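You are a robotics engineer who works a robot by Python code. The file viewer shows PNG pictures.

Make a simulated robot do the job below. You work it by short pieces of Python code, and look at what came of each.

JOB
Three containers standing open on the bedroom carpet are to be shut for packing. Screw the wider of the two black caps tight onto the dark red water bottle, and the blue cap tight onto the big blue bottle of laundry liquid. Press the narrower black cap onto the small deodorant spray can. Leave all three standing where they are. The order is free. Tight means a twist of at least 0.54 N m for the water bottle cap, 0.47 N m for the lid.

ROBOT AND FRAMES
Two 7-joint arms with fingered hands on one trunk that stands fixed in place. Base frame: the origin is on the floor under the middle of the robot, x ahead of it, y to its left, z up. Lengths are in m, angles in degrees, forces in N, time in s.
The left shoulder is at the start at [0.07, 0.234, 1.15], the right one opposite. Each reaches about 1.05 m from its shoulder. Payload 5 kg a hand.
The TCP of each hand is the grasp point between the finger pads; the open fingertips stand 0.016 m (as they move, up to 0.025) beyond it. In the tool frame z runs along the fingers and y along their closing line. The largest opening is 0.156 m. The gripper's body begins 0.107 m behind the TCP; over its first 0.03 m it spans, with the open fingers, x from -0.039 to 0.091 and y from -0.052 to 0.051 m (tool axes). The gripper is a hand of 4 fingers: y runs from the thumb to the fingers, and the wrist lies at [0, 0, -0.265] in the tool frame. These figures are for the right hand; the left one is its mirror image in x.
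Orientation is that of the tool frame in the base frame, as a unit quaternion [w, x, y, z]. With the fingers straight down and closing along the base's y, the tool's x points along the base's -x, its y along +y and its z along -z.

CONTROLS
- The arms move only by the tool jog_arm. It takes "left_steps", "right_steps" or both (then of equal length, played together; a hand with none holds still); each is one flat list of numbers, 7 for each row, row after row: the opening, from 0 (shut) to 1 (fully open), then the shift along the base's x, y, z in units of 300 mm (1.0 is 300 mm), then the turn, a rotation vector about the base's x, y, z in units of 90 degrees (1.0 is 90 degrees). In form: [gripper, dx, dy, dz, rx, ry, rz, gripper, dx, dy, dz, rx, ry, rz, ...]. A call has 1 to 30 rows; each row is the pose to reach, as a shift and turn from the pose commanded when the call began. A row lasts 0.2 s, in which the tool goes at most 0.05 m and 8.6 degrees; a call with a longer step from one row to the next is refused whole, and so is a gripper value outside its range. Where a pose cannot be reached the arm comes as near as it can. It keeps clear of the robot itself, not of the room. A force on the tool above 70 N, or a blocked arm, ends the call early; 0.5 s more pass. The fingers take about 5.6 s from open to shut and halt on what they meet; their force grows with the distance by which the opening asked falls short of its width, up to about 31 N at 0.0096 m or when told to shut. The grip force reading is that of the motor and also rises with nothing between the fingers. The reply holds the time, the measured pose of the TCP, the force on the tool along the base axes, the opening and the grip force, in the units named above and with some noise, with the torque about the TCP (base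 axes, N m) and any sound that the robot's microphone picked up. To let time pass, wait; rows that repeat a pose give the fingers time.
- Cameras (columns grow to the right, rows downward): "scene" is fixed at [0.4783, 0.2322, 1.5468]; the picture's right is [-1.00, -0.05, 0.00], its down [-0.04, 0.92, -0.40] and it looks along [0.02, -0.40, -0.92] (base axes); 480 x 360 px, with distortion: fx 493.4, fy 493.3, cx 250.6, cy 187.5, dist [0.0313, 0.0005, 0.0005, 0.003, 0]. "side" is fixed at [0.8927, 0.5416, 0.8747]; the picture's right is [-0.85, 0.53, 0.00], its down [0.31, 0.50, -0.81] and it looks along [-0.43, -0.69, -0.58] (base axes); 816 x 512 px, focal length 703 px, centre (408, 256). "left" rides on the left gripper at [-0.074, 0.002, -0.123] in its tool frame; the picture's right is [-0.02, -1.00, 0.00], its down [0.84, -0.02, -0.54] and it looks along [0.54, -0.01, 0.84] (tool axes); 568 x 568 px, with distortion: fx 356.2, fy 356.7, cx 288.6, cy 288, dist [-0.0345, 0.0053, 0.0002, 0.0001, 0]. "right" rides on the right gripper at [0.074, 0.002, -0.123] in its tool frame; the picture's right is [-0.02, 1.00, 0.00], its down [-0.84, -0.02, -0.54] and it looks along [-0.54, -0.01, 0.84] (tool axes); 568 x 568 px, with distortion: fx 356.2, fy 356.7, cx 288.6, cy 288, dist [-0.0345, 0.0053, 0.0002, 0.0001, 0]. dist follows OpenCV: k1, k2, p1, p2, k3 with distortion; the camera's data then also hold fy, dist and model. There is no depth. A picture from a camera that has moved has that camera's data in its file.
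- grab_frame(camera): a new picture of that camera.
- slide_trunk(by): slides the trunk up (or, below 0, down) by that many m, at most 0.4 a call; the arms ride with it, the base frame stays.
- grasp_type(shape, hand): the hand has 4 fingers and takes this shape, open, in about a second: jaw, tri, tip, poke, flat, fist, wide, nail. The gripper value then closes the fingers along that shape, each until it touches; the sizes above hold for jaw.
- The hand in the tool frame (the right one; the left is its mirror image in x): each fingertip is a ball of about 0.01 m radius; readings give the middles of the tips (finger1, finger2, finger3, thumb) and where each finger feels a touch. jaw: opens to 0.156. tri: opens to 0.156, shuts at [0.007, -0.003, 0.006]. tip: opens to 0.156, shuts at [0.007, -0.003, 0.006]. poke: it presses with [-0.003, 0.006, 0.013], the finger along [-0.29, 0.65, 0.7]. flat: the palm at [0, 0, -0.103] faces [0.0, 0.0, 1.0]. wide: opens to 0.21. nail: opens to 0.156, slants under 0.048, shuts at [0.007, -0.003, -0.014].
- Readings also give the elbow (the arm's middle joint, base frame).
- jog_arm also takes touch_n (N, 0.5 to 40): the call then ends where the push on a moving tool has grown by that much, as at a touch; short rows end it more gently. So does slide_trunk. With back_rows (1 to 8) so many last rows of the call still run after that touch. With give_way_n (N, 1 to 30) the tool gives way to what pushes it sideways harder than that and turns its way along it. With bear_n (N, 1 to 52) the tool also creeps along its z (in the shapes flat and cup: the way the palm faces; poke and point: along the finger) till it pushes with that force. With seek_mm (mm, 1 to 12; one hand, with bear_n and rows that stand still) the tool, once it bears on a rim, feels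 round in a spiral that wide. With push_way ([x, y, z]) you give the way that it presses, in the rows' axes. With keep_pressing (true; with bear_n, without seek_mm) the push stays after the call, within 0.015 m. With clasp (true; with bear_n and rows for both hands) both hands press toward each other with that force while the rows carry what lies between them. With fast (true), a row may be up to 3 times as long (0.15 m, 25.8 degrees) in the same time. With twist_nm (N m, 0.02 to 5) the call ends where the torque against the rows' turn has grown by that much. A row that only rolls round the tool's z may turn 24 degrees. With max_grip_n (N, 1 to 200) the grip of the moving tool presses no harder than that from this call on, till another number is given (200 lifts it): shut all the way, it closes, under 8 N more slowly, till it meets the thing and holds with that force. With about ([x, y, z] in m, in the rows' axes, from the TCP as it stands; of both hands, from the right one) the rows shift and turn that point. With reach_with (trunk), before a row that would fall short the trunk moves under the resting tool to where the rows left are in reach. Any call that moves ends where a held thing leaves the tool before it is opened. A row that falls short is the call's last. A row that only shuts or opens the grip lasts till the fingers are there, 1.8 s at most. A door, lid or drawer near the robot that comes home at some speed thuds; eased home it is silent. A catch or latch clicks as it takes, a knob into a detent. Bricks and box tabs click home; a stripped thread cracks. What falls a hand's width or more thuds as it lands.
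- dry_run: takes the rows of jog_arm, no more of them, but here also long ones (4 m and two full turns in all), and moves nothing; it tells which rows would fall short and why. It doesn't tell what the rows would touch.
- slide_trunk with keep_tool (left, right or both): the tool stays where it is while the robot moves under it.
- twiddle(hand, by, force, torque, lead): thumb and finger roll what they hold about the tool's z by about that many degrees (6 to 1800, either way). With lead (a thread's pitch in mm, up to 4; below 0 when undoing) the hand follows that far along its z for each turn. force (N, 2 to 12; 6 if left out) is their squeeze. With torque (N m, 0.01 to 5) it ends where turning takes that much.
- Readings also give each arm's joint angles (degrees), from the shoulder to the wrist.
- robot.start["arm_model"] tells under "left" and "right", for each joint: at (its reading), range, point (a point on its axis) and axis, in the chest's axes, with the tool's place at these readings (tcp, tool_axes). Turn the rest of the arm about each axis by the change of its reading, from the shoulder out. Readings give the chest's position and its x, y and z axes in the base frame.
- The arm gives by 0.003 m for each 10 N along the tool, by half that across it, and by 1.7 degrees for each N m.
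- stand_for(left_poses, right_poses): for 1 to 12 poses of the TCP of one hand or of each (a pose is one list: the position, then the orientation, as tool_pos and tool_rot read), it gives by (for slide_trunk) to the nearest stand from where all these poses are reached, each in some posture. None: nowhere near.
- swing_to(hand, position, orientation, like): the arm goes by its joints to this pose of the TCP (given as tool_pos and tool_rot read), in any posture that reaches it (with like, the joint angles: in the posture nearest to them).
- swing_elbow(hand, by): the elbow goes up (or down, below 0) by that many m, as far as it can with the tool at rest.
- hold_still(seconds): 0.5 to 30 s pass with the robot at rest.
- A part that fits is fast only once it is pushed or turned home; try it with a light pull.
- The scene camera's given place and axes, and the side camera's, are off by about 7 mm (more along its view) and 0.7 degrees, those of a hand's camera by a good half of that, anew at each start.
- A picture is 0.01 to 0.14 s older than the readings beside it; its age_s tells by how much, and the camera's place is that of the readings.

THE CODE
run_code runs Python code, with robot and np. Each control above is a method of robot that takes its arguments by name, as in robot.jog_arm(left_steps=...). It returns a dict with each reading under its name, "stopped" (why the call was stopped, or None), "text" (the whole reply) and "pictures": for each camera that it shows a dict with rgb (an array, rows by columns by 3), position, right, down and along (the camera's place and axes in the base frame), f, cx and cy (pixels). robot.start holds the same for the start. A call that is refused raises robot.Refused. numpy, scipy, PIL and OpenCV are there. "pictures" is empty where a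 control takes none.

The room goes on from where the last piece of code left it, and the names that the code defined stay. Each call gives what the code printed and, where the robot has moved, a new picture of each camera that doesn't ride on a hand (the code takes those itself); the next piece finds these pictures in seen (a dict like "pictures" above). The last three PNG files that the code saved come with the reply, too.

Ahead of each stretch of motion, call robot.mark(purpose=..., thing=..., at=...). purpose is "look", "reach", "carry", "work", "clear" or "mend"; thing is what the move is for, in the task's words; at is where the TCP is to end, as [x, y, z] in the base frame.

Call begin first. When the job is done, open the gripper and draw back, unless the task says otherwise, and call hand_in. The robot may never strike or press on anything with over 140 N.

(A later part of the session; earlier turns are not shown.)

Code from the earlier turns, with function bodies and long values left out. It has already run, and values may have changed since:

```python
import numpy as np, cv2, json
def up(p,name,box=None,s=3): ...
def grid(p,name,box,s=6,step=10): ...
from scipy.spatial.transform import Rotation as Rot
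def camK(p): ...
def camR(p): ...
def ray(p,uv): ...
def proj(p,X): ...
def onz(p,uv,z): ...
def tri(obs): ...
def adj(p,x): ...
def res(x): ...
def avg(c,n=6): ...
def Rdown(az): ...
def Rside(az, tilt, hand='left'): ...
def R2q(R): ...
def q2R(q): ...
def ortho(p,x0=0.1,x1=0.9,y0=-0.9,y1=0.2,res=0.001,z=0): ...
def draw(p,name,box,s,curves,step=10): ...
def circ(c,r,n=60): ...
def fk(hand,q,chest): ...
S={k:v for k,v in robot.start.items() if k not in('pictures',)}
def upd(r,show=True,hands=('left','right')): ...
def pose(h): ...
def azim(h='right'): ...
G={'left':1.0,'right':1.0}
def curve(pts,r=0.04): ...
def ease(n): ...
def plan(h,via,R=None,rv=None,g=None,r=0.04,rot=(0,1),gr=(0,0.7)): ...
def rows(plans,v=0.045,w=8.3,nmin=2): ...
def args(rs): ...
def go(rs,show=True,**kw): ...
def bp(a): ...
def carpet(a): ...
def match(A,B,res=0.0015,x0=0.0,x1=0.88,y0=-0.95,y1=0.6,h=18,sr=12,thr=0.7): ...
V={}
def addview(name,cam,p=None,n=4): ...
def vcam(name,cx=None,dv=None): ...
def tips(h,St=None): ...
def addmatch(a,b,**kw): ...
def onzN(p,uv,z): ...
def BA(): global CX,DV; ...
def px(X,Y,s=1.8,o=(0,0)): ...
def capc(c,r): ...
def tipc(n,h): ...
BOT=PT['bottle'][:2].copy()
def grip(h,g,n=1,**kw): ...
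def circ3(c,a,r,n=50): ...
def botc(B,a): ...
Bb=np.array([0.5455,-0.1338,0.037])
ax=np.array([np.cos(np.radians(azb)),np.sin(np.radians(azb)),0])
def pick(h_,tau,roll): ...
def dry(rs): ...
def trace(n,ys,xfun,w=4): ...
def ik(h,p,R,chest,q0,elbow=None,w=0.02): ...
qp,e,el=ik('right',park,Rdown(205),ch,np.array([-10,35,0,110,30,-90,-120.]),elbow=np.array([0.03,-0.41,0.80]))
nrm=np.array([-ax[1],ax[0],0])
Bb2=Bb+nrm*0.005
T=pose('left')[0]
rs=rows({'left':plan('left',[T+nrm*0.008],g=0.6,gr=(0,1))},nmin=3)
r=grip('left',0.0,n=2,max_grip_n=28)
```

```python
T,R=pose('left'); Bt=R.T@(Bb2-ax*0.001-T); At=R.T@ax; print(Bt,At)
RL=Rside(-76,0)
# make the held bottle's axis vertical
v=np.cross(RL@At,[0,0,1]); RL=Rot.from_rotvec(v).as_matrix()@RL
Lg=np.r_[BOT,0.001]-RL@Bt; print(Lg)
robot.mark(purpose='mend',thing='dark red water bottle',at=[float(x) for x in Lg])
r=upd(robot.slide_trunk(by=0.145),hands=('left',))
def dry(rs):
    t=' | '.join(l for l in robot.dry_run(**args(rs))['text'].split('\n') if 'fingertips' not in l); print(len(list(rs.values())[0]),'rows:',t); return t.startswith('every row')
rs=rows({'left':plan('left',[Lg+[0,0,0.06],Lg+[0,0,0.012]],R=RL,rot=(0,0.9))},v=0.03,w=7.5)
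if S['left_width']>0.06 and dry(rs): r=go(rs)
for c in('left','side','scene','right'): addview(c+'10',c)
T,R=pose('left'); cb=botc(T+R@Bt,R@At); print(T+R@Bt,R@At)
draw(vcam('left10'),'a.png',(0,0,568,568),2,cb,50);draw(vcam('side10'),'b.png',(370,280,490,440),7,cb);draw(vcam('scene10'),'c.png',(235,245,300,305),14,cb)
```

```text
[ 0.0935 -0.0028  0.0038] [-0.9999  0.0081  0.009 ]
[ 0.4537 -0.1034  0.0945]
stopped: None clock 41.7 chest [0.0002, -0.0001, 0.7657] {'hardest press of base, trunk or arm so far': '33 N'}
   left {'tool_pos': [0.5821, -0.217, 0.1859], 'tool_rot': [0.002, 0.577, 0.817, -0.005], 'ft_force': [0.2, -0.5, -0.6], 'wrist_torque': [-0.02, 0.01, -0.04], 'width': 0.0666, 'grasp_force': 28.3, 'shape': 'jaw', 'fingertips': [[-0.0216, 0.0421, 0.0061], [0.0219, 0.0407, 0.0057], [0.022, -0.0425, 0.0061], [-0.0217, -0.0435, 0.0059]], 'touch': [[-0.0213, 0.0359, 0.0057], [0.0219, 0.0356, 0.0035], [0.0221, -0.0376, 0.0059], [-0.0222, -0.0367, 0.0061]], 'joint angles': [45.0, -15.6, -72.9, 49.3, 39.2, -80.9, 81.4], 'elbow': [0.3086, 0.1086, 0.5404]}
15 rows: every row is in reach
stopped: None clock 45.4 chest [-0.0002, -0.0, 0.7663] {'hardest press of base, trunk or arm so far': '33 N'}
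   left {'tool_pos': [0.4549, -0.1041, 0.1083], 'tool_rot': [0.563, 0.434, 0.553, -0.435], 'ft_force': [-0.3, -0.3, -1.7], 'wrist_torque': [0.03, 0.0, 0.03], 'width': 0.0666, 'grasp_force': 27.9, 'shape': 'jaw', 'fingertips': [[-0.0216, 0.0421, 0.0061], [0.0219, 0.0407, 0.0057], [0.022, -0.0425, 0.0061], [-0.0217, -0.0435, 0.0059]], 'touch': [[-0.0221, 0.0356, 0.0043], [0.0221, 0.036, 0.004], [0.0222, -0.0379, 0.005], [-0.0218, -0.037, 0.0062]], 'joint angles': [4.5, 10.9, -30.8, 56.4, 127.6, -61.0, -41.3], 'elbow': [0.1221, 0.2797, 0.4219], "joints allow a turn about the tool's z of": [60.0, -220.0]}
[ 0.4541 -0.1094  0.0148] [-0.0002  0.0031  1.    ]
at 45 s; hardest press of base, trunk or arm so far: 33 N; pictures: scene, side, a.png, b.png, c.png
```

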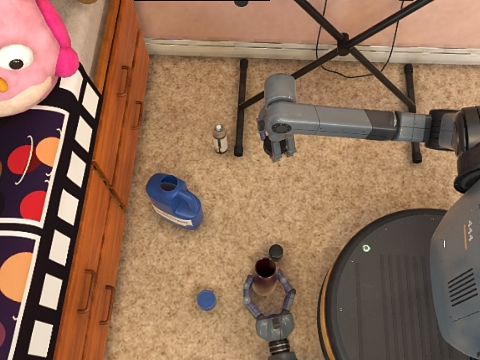

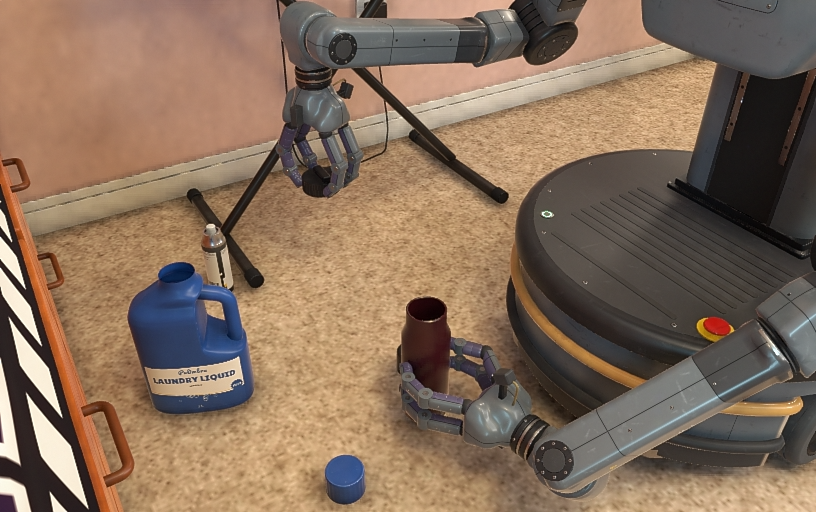

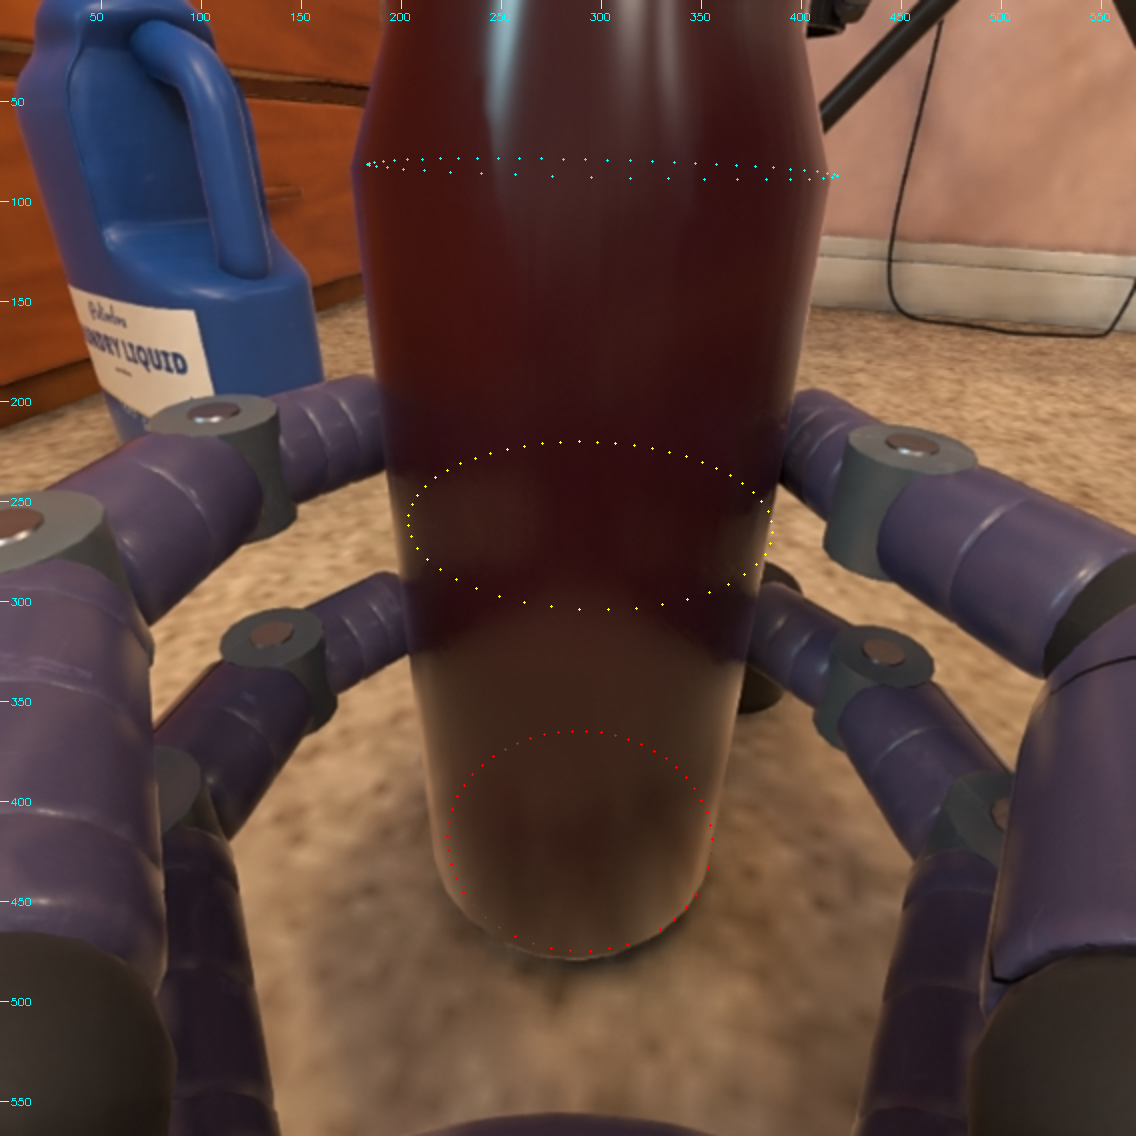

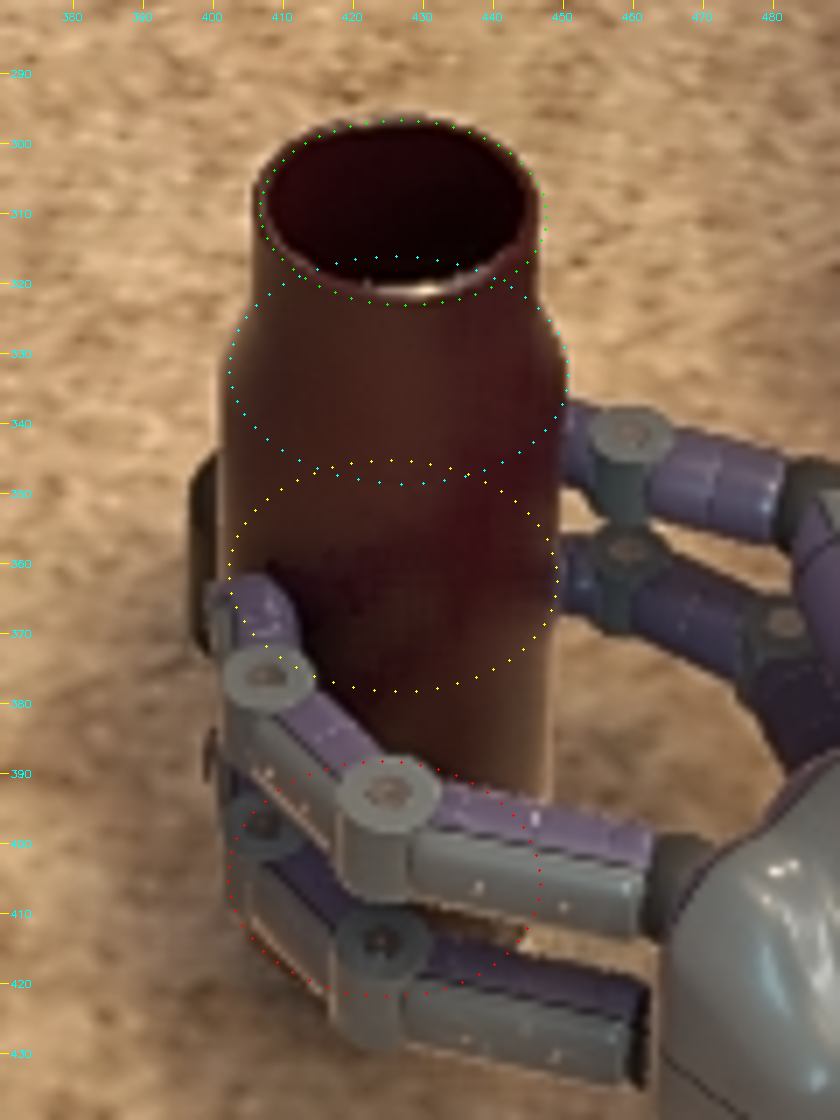

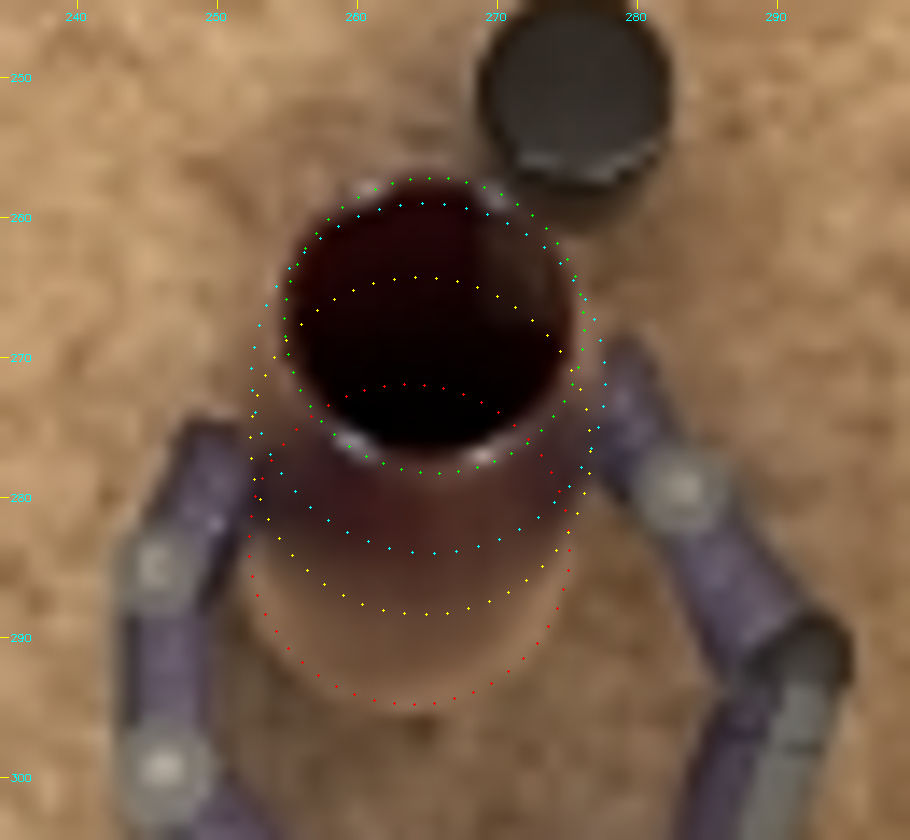

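```python
def line(h,d,step=0.002,n=None):
    d=np.array(d,float); n=n or int(np.ceil(np.linalg.norm(d)/step)); return {h:np.array([np.r_[G[h],d*(i+1)/n/0.3,0,0,0] for i in range(n)])}
rs={'left':np.array([np.r_[G['left'],np.array([-0.0025,0.0005,-z])/0.3,0,0,0] for z in(0.004,0.008,0.010,0.0115,0.0125,0.0135,0.0145,0.0155,0.0165,0.0175,0.0185)])}
r=go(rs,touch_n=3)
robot.mark(purpose='carry',thing='wider black cap',at=[float(BOT[0]),float(BOT[1]),0.215])
rs=rows({'right':plan('right',[[0.53,-0.38,0.258],[0.515,-0.235,0.258]],R=Rdown(262),r=0.08)},v=0.04,w=8)
if dry(rs): r=go(rs)
for c in('side','scene','right'): addview(c+'11',c)
cb=botc(np.r_[BOT,0.001],np.array([0,0,1.]))
draw(vcam('right11'),'a.png',(0,0,568,568),2,cb,50);draw(vcam('side11'),'b.png',(370,280,490,440),7,cb)
```

```text
stopped: stopped in row 9 (left hand): the force on the tool changed by as much as was asked; the commanded pose now lies on the row's line, as far along as the tool got clock 47.7 chest [-0.0003, -0.0, 0.7663] {'hardest press of base, trunk or arm so far': '33 N', 'stopped in row 9 (left hand)': "the force on the tool changed by as much as was asked; the commanded pose now lies on the row's line, as far along as the tool got"}
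   left {'tool_pos': [0.4515, -0.1025, 0.0955], 'tool_rot': [0.563, 0.434, 0.553, -0.435], 'ft_force': [-1.0, 0.9, 0.8], 'wrist_torque': [-0.04, 0.0, -0.01], 'width': 0.0666, 'grasp_force': 27.7, 'shape': 'jaw', 'fingertips': [[-0.0216, 0.0421, 0.0061], [0.0219, 0.0407, 0.0057], [0.022, -0.0425, 0.0061], [-0.0217, -0.0435, 0.0059]], 'touch': [[-0.0217, 0.0372, 0.0042], [0.0215, 0.0362, 0.0037], [0.0218, -0.0365, 0.0047], [-0.0219, -0.0376, 0.0057]], 'joint angles': [5.9, 9.0, -29.9, 51.2, 127.2, -63.2, -43.7], 'elbow': [0.1339, 0.2691, 0.4224], "joints allow a turn about the tool's z of": [30.0, -220.0]}
9 rows: every row is in reach
stopped: None clock 49.8 chest [-0.0002, 0.0001, 0.7662] {'hardest press of base, trunk or arm so far': '33 N'}
   right {'tool_pos': [0.5157, -0.2346, 0.259], 'tool_rot': [-0.001, -0.656, 0.754, -0.001], 'ft_force': [0.0, -0.2, -1.0], 'wrist_torque': [-0.01, -0.01, 0.02], 'width': 0.0486, 'grasp_force': 25.3, 'shape': 'jaw', 'fingertips': [[0.0222, 0.0339, 0.0063], [-0.0222, 0.0344, 0.0044], [-0.0222, -0.0331, 0.0059], [0.0225, -0.0324, 0.0062]], 'touch': [[0.0189, 0.0278, 0.006], [-0.0195, 0.0276, 0.0063], [-0.0199, -0.0267, 0.0058], [0.0186, -0.0269, 0.0068]], 'joint angles': [5.0, 32.7, -27.1, 114.9, 31.9, -101.6, -136.1], 'elbow': [0.1234, -0.4108, 0.4639], "joints allow a turn about the tool's z of": [150.0, -50.0]}
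at 50 s; hardest press of base, trunk or arm so far: 33 N; pictures: scene, side, a.png, b.png
```

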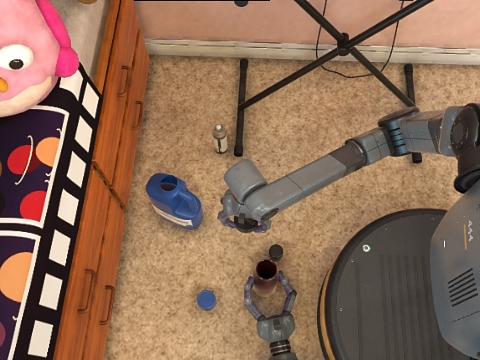

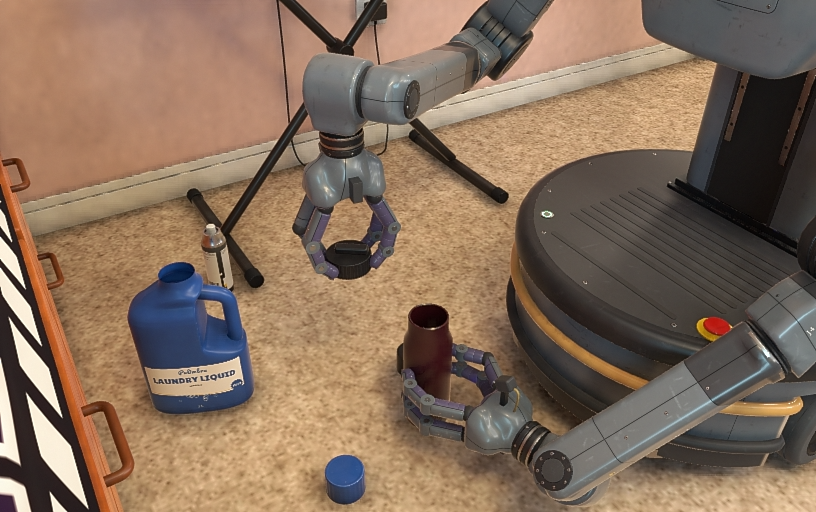

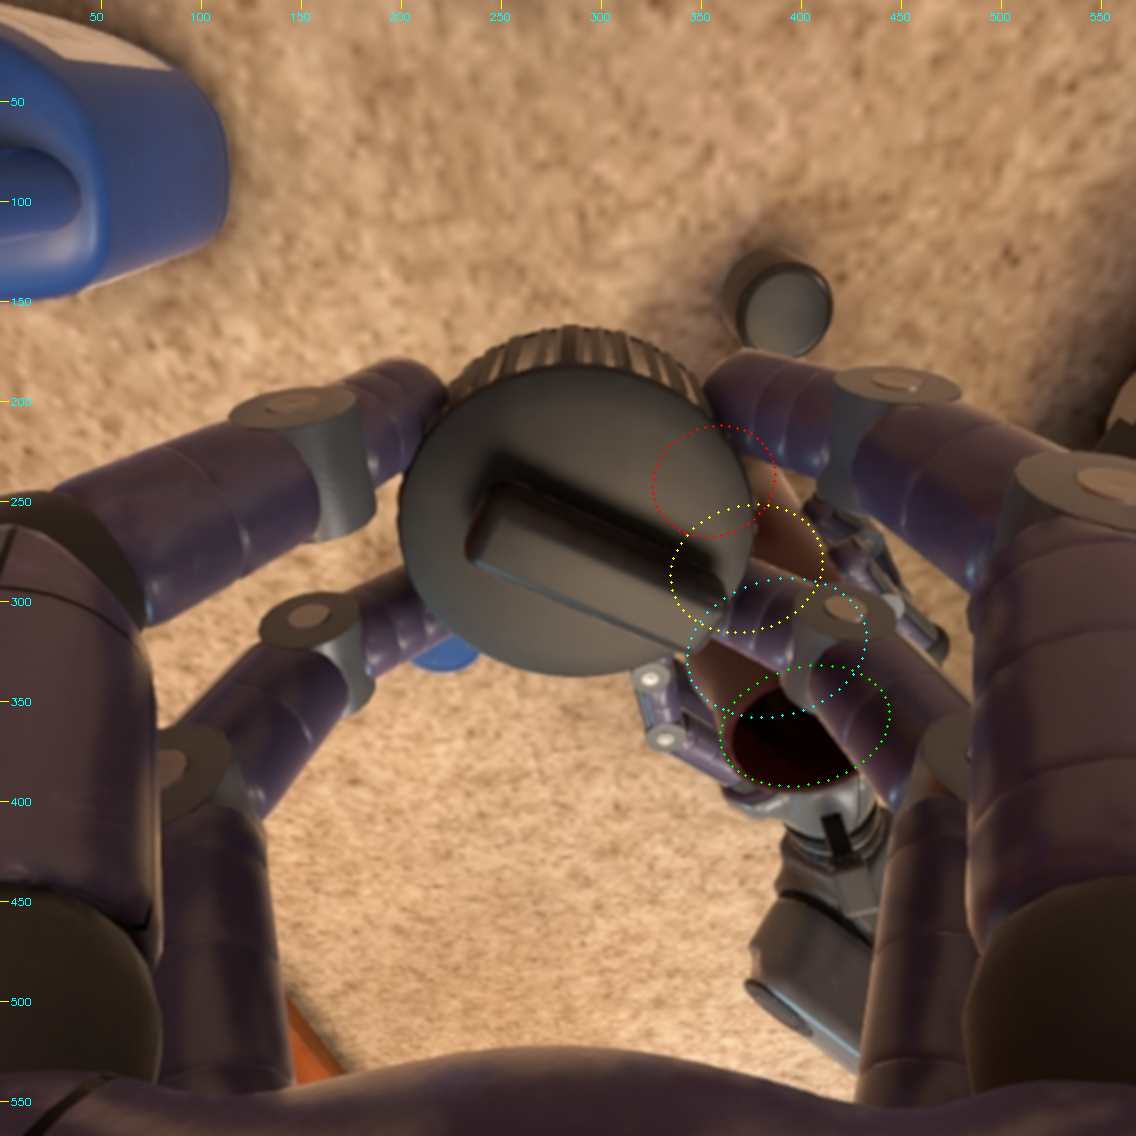

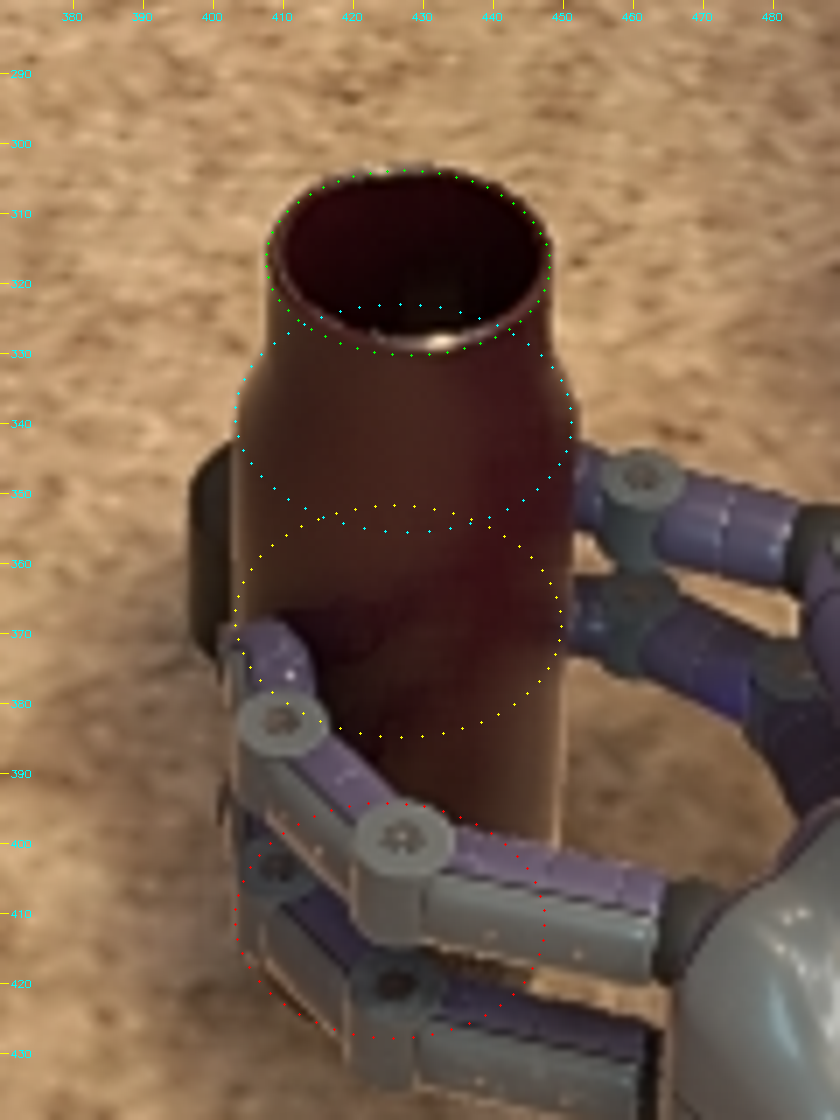

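```python
B1=BOT+[-0.0007,0.0002]
rs=rows({'right':plan('right',[np.r_[B1,0.256],np.r_[B1,0.243]],R=Rdown(297),r=0.01,rot=(0,0.9))},v=0.03,w=8)
if dry(rs): r=go(rs)
for c in('side','scene','right'): addview(c+'12',c)
cb=botc(np.r_[B1,0.001],np.array([0,0,1.]))
T=pose('right')[0]; cc=[(circ(T+[0,0,0.0065],0.0335),(255,0,255)),(circ(T-[0,0,0.0187],0.0335),(255,255,255))]
draw(vcam('right12'),'a.png',(170,70,400,260),5,cb+cc,20);draw(vcam('side12'),'b.png',(380,270,480,350),11,cb+cc)
def turn(h,deg,step=15,dz=0):
    n=int(np.ceil(abs(deg)/step)); return {h:np.array([[G[h],0,0,dz*(i+1)/n/0.3,0,0,-deg*(i+1)/n/90] for i in range(n)])}
rs=turn('right',310); rs['right'][:,3]=-0.04/0.3; dry(rs)
```

```text
7 rows: every row is in reach
stopped: None clock 51.6 chest [-0.0002, 0.0001, 0.7665] {'hardest press of base, trunk or arm so far': '33 N'}
   right {'tool_pos': [0.4521, -0.1075, 0.2426], 'tool_rot': [-0.002, 0.853, -0.522, -0.004], 'ft_force': [-0.3, 0.7, 0.0], 'wrist_torque': [0.02, 0.02, -0.02], 'width': 0.0486, 'grasp_force': 24.4, 'shape': 'jaw', 'fingertips': [[0.0222, 0.0339, 0.0063], [-0.0222, 0.0344, 0.0044], [-0.0217, -0.0328, 0.005], [0.0225, -0.0324, 0.0062]], 'touch': [[0.019, 0.0277, 0.0058], [-0.0199, 0.0278, 0.0061], [-0.0202, -0.0269, 0.0062], [0.0188, -0.0263, 0.0057]], 'joint angles': [12.4, 36.2, -50.7, 120.3, 32.9, -97.3, -149.3], 'elbow': [0.1539, -0.423, 0.4811], "joints allow a turn about the tool's z of": [180.0, -30.0]}
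21 rows: every row is in reach
at 52 s; hardest press of base, trunk or arm so far: 33 N; pictures: scene, side, a.png, b.png
```

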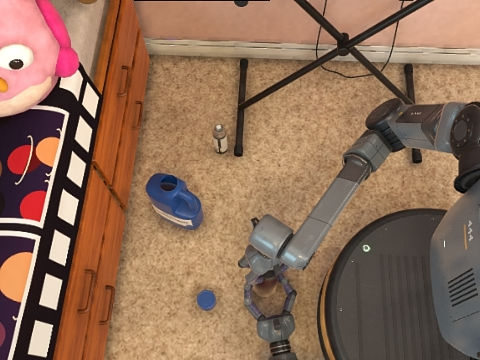

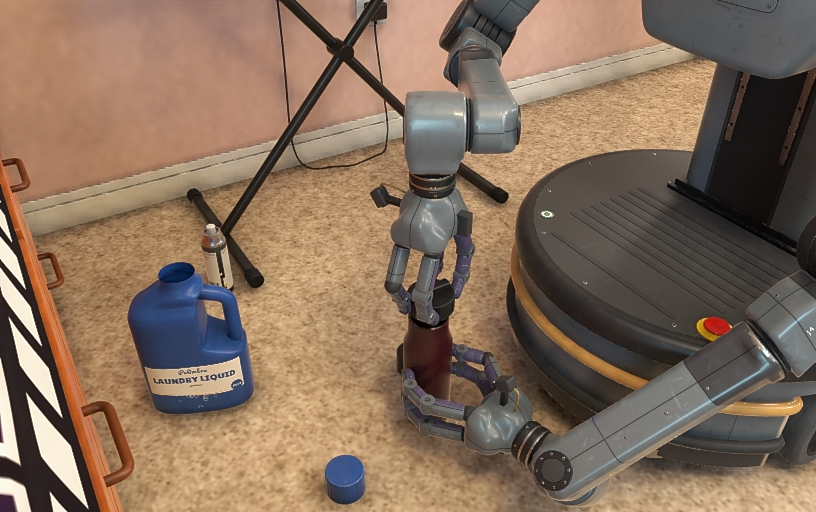

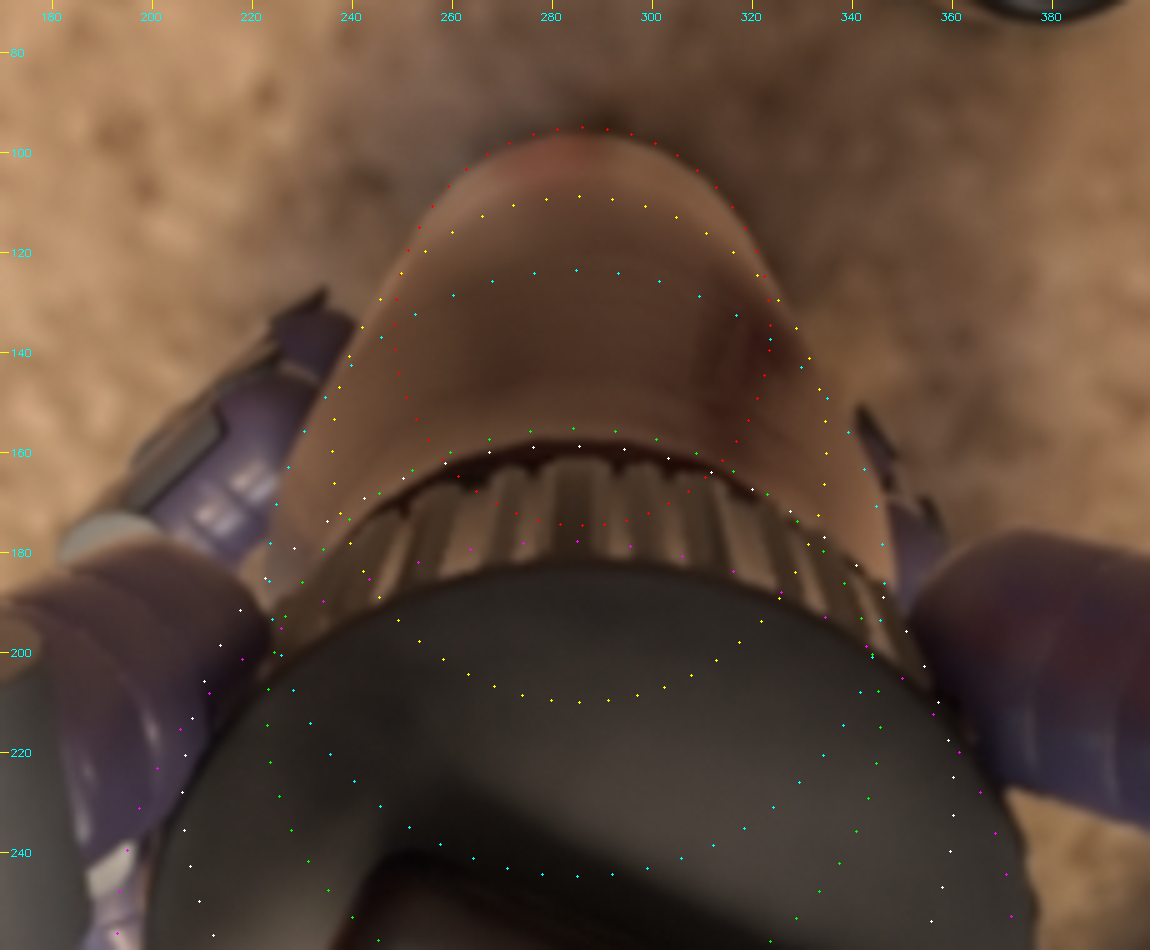

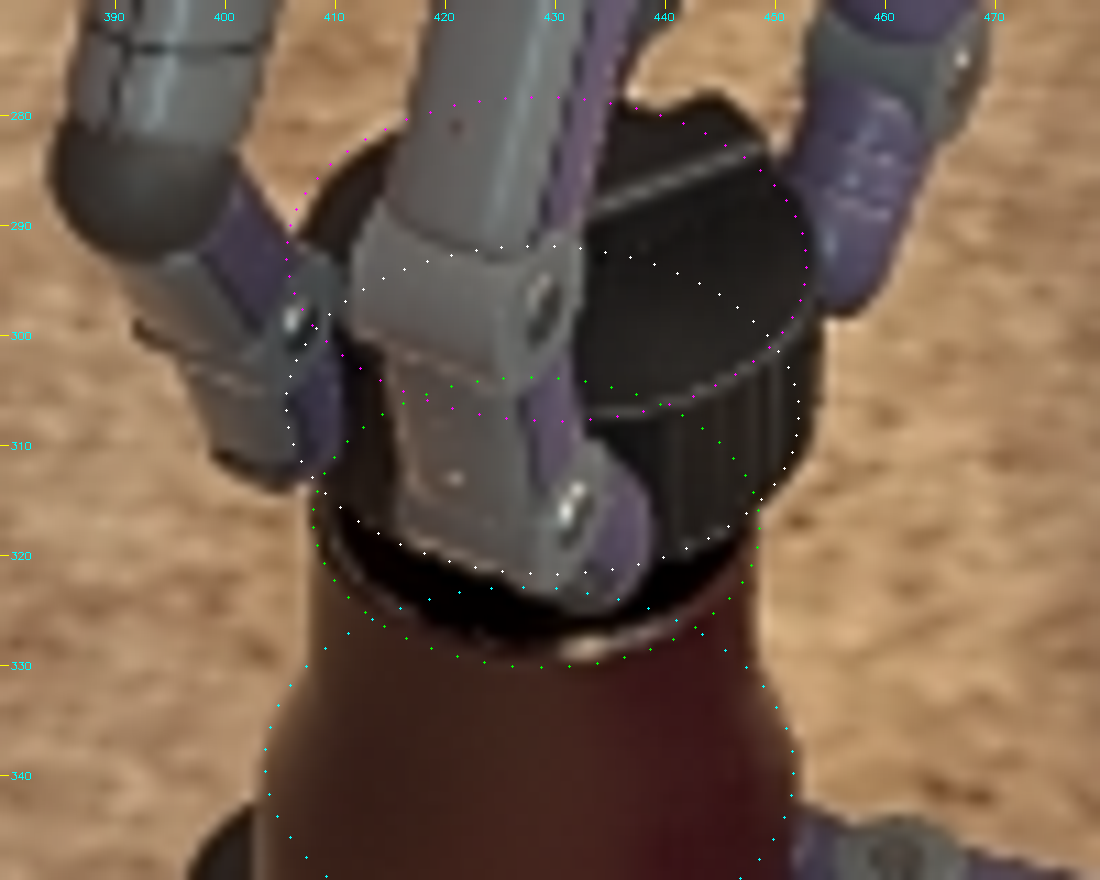

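```python
def down(h,dxy,zs,rv=(0,0,0)): return {h:np.array([np.r_[G[h],np.array([dxy[0],dxy[1],-z])/0.3,np.array(rv)/90] for z in zs])}
r=go(down('right',(0.001,-0.0008),np.r_[0.005,0.01,0.015,np.arange(0.018,0.046,0.002)]),touch_n=4)
for c in('side','right','left'): addview(c+'13',c)
draw(vcam('right13'),'a.png',(170,70,400,360),4,cb,20);draw(vcam('side13'),'b.png',(380,280,480,360),11,cb); up(V['left13']['p'],'c.png',(100,0,500,200),2.5)
```

```text
stopped: stopped in row 17 (right hand): the force on the tool changed by as much as was asked; the commanded pose now lies on the row's line, as far along as the tool got clock 55.4 chest [-0.0002, 0.0001, 0.7664] {'hardest press of base, trunk or arm so far': '33 N', 'stopped in row 17 (right hand)': "the force on the tool changed by as much as was asked; the commanded pose now lies on the row's line, as far along as the tool got"}
   right {'tool_pos': [0.4534, -0.1092, 0.2037], 'tool_rot': [-0.002, 0.853, -0.523, 0.0], 'ft_force': [-1.0, -0.1, 1.3], 'wrist_torque': [0.03, 0.01, 0.01], 'width': 0.0486, 'grasp_force': 25.0, 'shape': 'jaw', 'fingertips': [[0.0222, 0.0339, 0.0063], [-0.0222, 0.0344, 0.0044], [-0.0217, -0.0328, 0.005], [0.0225, -0.0324, 0.0062]], 'touch': [[0.0204, 0.0284, 0.0059], [-0.0191, 0.0274, 0.005], [-0.02, -0.0274, 0.0048], [0.0194, -0.0261, 0.0055]], 'joint angles': [11.9, 35.9, -52.9, 115.9, 30.9, -92.4, -150.1], 'elbow': [0.1501, -0.4179, 0.4759], "joints allow a turn about the tool's z of": [180.0, -30.0]}
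at 55 s; hardest press of base, trunk or arm so far: 33 N; pictures: scene, side, a.png, b.png, c.png
```

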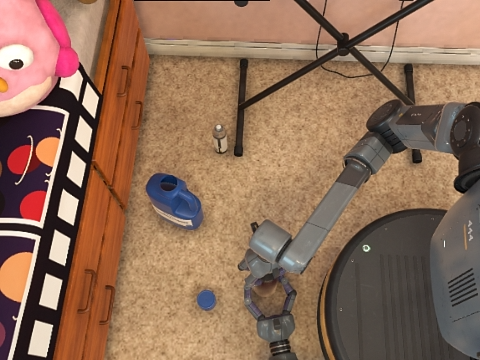

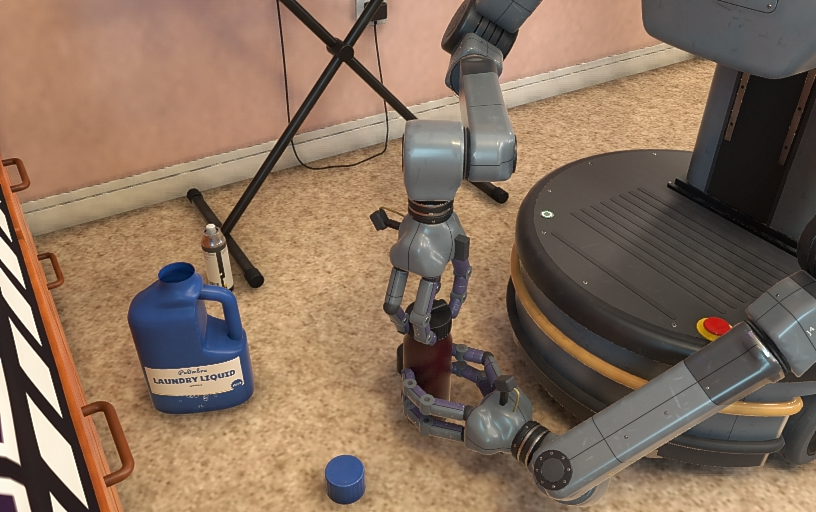

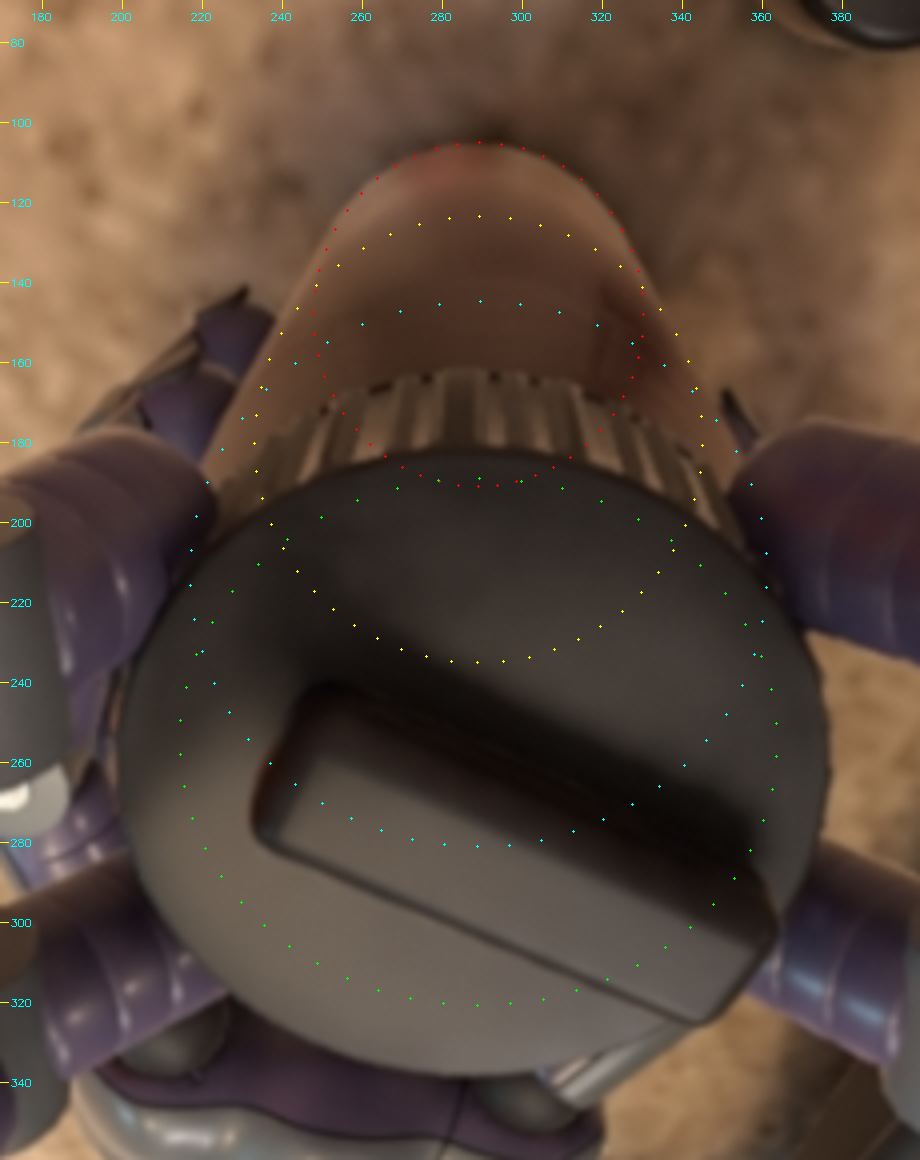

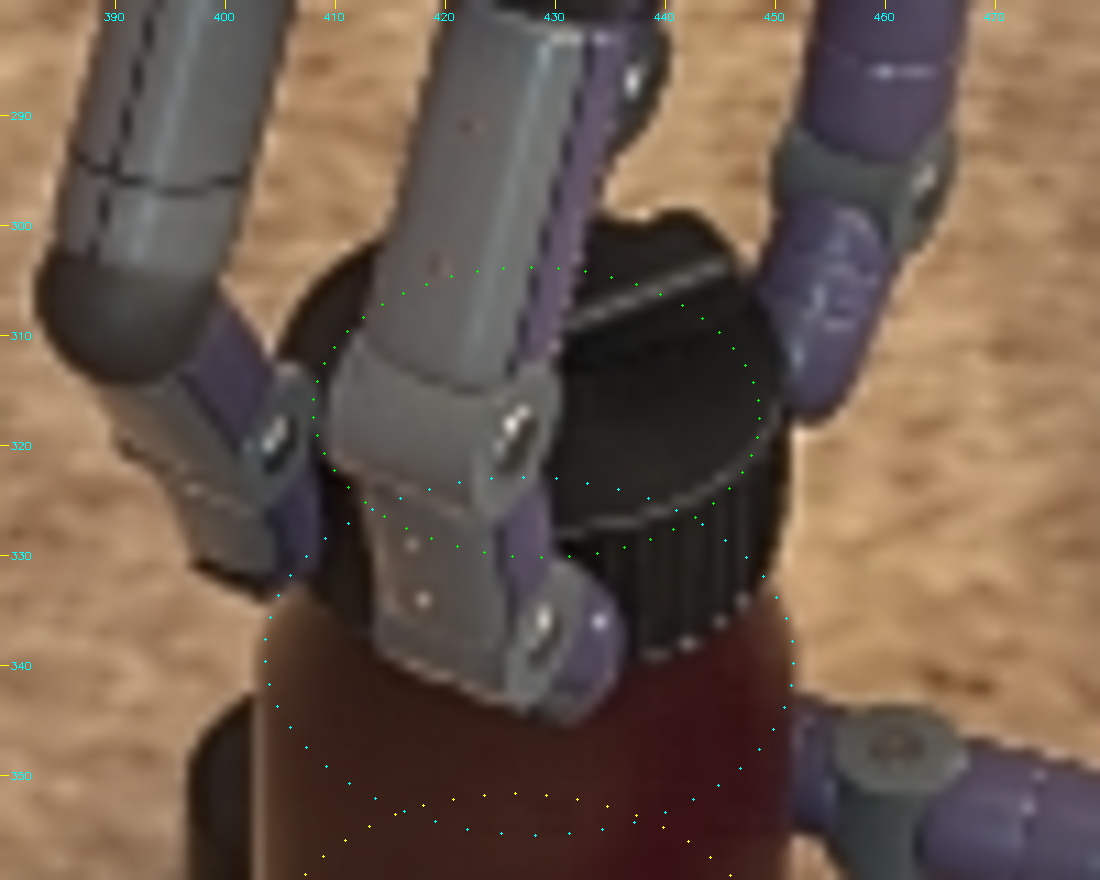

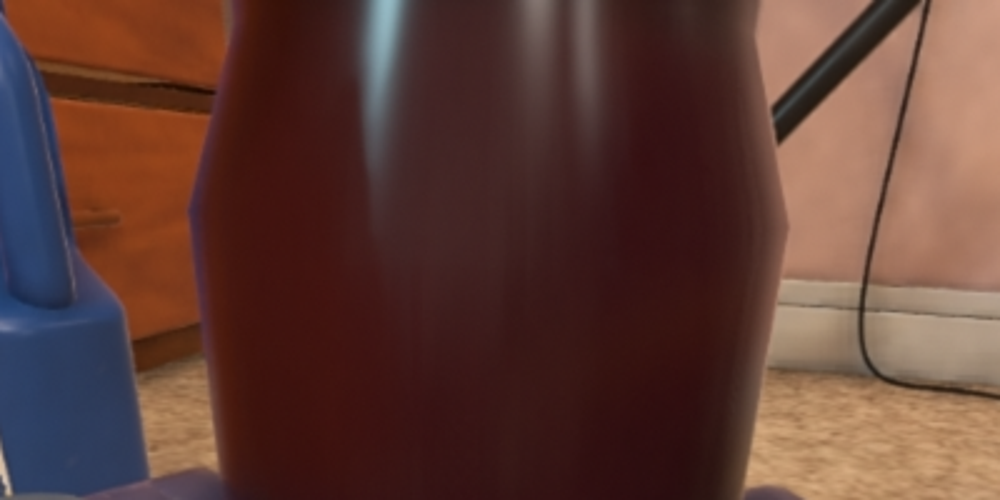

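```python
def turns(h,steps): return {h:np.array([[G[h],0,0,0,0,0,-a/90] for a in np.cumsum(steps)])}
robot.mark(purpose='work',thing='wider black cap',at=[0.453,-0.109,0.201])
r=go(turns('right',[6,10]+[14]*10),bear_n=6,twist_nm=0.3); print(azim(),{k:v for k,v in r.items() if k.startswith('left_') and('force' in k or 'torque' in k or 'pos' in k)})
```

```text
stopped: None clock 58.3 chest [-0.0004, 0.0002, 0.7665] {'hardest press of base, trunk or arm so far': '33 N'}
   right {'tool_pos': [0.4534, -0.1098, 0.2018], 'tool_rot': [0.0, 0.332, 0.943, 0.001], 'ft_force': [-2.5, 1.5, 6.3], 'wrist_torque': [0.12, 0.13, 0.08], 'width': 0.0487, 'grasp_force': 25.3, 'shape': 'jaw', 'fingertips': [[0.0226, 0.0343, 0.0048], [-0.0218, 0.033, 0.0046], [-0.0217, -0.0328, 0.005], [0.0225, -0.0324, 0.0062]], 'touch': [[0.0197, 0.0283, 0.0054], [-0.019, 0.0283, 0.0045], [-0.0195, -0.027, 0.0052], [0.0199, -0.0256, 0.0066]], 'joint angles': [-8.5, 3.3, -26.8, 110.6, -0.9, -101.4, -24.5], 'elbow': [0.0484, -0.2429, 0.4159], "joints allow a turn about the tool's z of": [30.0, -190.0]}
141.20897926868702 {'left_tool_pos': [0.4518, -0.103, 0.0955], 'left_ft_force': [2.1, -0.2, -0.3], 'left_wrist_torque': [-0.06, 0.08, -0.06], 'left_grasp_force': 28.0}
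at 58 s; hardest press of base, trunk or arm so far: 33 N; pictures: scene, side
```

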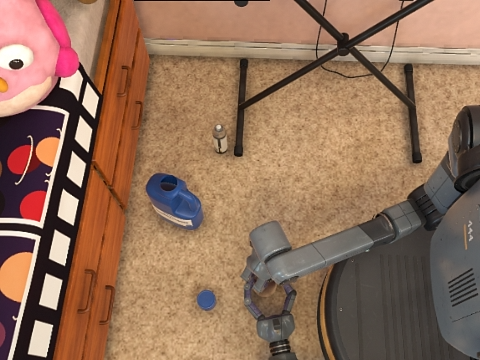

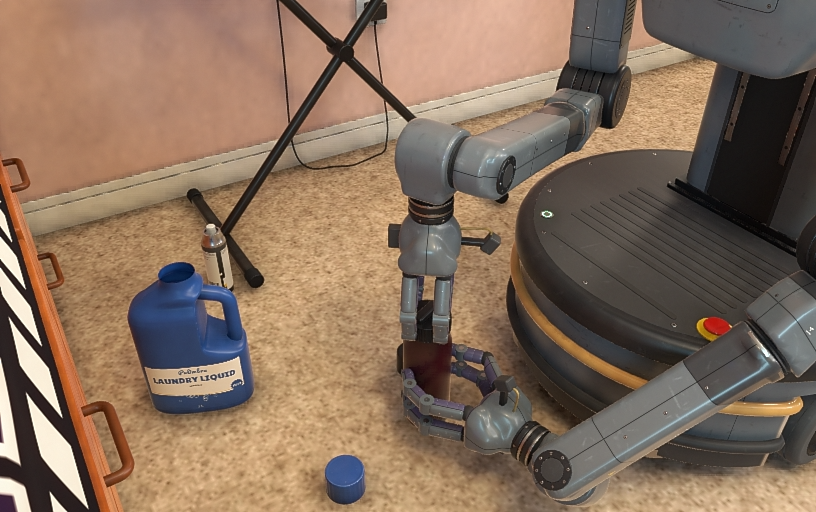

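```python
def lf(r): print('az',round(azim(),1),{k:v for k,v in r.items() if k.startswith('left_') and('force' in k or 'torque' in k or 'pos' in k)})
rs=turns('right',[6]+[9.5]*17)
if dry(rs): r=go(rs,bear_n=6,twist_nm=0.3); lf(r)
```

```text
18 rows: every row is in reach
stopped: stopped in row 13 (right hand): the torque grew by the amount asked; the commanded pose is now the measured one clock 61.3 chest [-0.0003, 0.0002, 0.7663] {'hardest press of base, trunk or arm so far': '33 N', 'stopped in row 13 (right hand)': 'the torque grew by the amount asked; the commanded pose is now the measured one'}
   right {'tool_pos': [0.4526, -0.107, 0.2013], 'tool_rot': [-0.004, 0.938, 0.346, -0.001], 'ft_force': [-1.0, 0.5, 0.8], 'wrist_torque': [0.07, -0.04, -0.29], 'width': 0.0486, 'grasp_force': 25.5, 'shape': 'jaw', 'fingertips': [[0.0226, 0.0343, 0.0048], [-0.0218, 0.033, 0.0046], [-0.0217, -0.0328, 0.005], [0.0227, -0.0317, 0.0055]], 'touch': [[0.0192, 0.0281, 0.0049], [-0.0187, 0.0276, 0.0054], [-0.0197, -0.0283, 0.0055], [0.02, -0.027, 0.0057]], 'joint angles': [-11.3, -8.3, -20.4, 108.5, -11.4, -100.6, 66.2], 'elbow': [0.0331, -0.1712, 0.4198], "joints allow a turn about the tool's z of": [0.0, -290.0]}
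az 40.5 {'left_tool_pos': [0.452, -0.1035, 0.0926], 'left_ft_force': [0.5, -1.7, 0.2], 'left_wrist_torque': [-0.04, 0.04, 0.24], 'left_grasp_force': 28.0}
at 61 s; hardest press of base, trunk or arm so far: 33 N; pictures: scene, side
```

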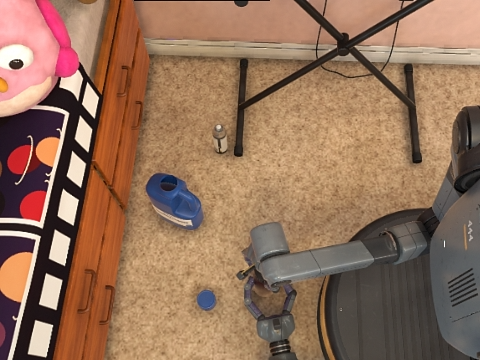

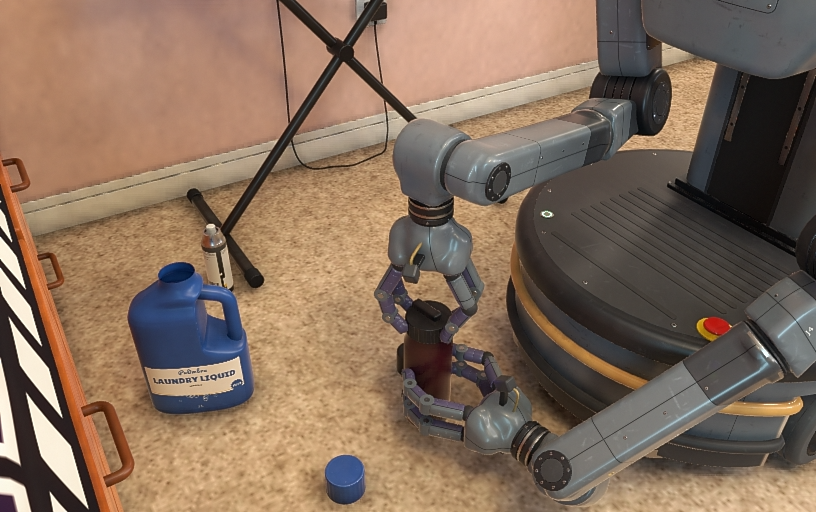

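```python
addview('left14','left');addview('right14','right');addview('side14','side')
def tq(r): print(r['stopped'],'az',round(azim(),1),r['right_tool_pos'],'F',r['right_ft_force'],'Tq',r['right_wrist_torque'],'| L',r['left_ft_force'],r['left_wrist_torque'],r['right_joint angles'],{k:v for k,v in r.items() if k not in robot.start and not k.startswith(('left','right','hardest'))})
rs=turns('right',[2,2,2,1])
if dry(rs): r=go(rs,show=False,bear_n=5,twist_nm=1.05); tq(r)
```

```text
4 rows: every row is in reach
stopped in row 2 (right hand): the arm was blocked (arm near the robot's body); the commanded pose is now the measured one az 40.2 [0.4527, -0.107, 0.2013] F [-0.8, 0.2, 0.8] Tq [0.05, -0.02, -0.06] | L [0.2, -0.2, -0.3] [-0.04, 0.04, 0.08] [-11.4, -8.4, -20.4, 108.5, -11.5, -100.5, 66.4] {'stops so far': 1, 'stopped in row 2 (right hand)': "the arm was blocked (arm near the robot's body); the commanded pose is now the measured one"}
at 62 s; hardest press of base, trunk or arm so far: 33 N; pictures: scene, side
```

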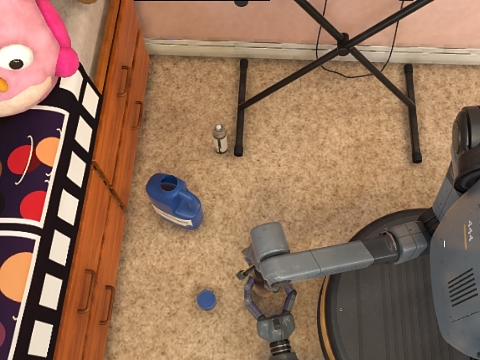

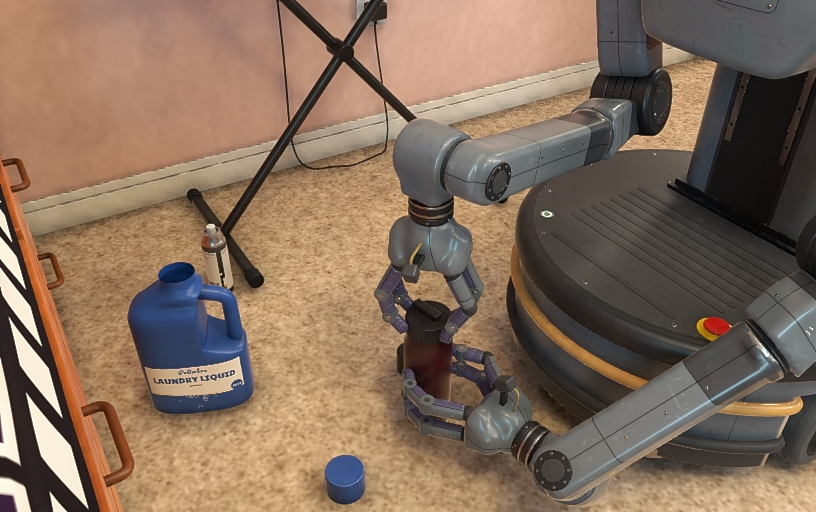

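```python
rs=turns('right',[1.5,1.5,1.5,1.5]); rs['right'][:,3]=-0.0007/0.3
if dry(rs): r=go(rs,show=False,twist_nm=0.8); tq(r)
```

```text
4 rows: every row is in reach
None az 36.0 [0.4526, -0.1071, 0.2013] F [0.2, 0.3, 2.4] Tq [0.05, -0.05, 0.67] | L [2.2, -0.3, -1.4] [-0.01, 0.07, -0.69] [-10.8, -6.5, -21.3, 108.8, -9.5, -101.0, 72.3] {'stops so far': 1}
at 63 s; hardest press of base, trunk or arm so far: 33 N; pictures: scene, side
```

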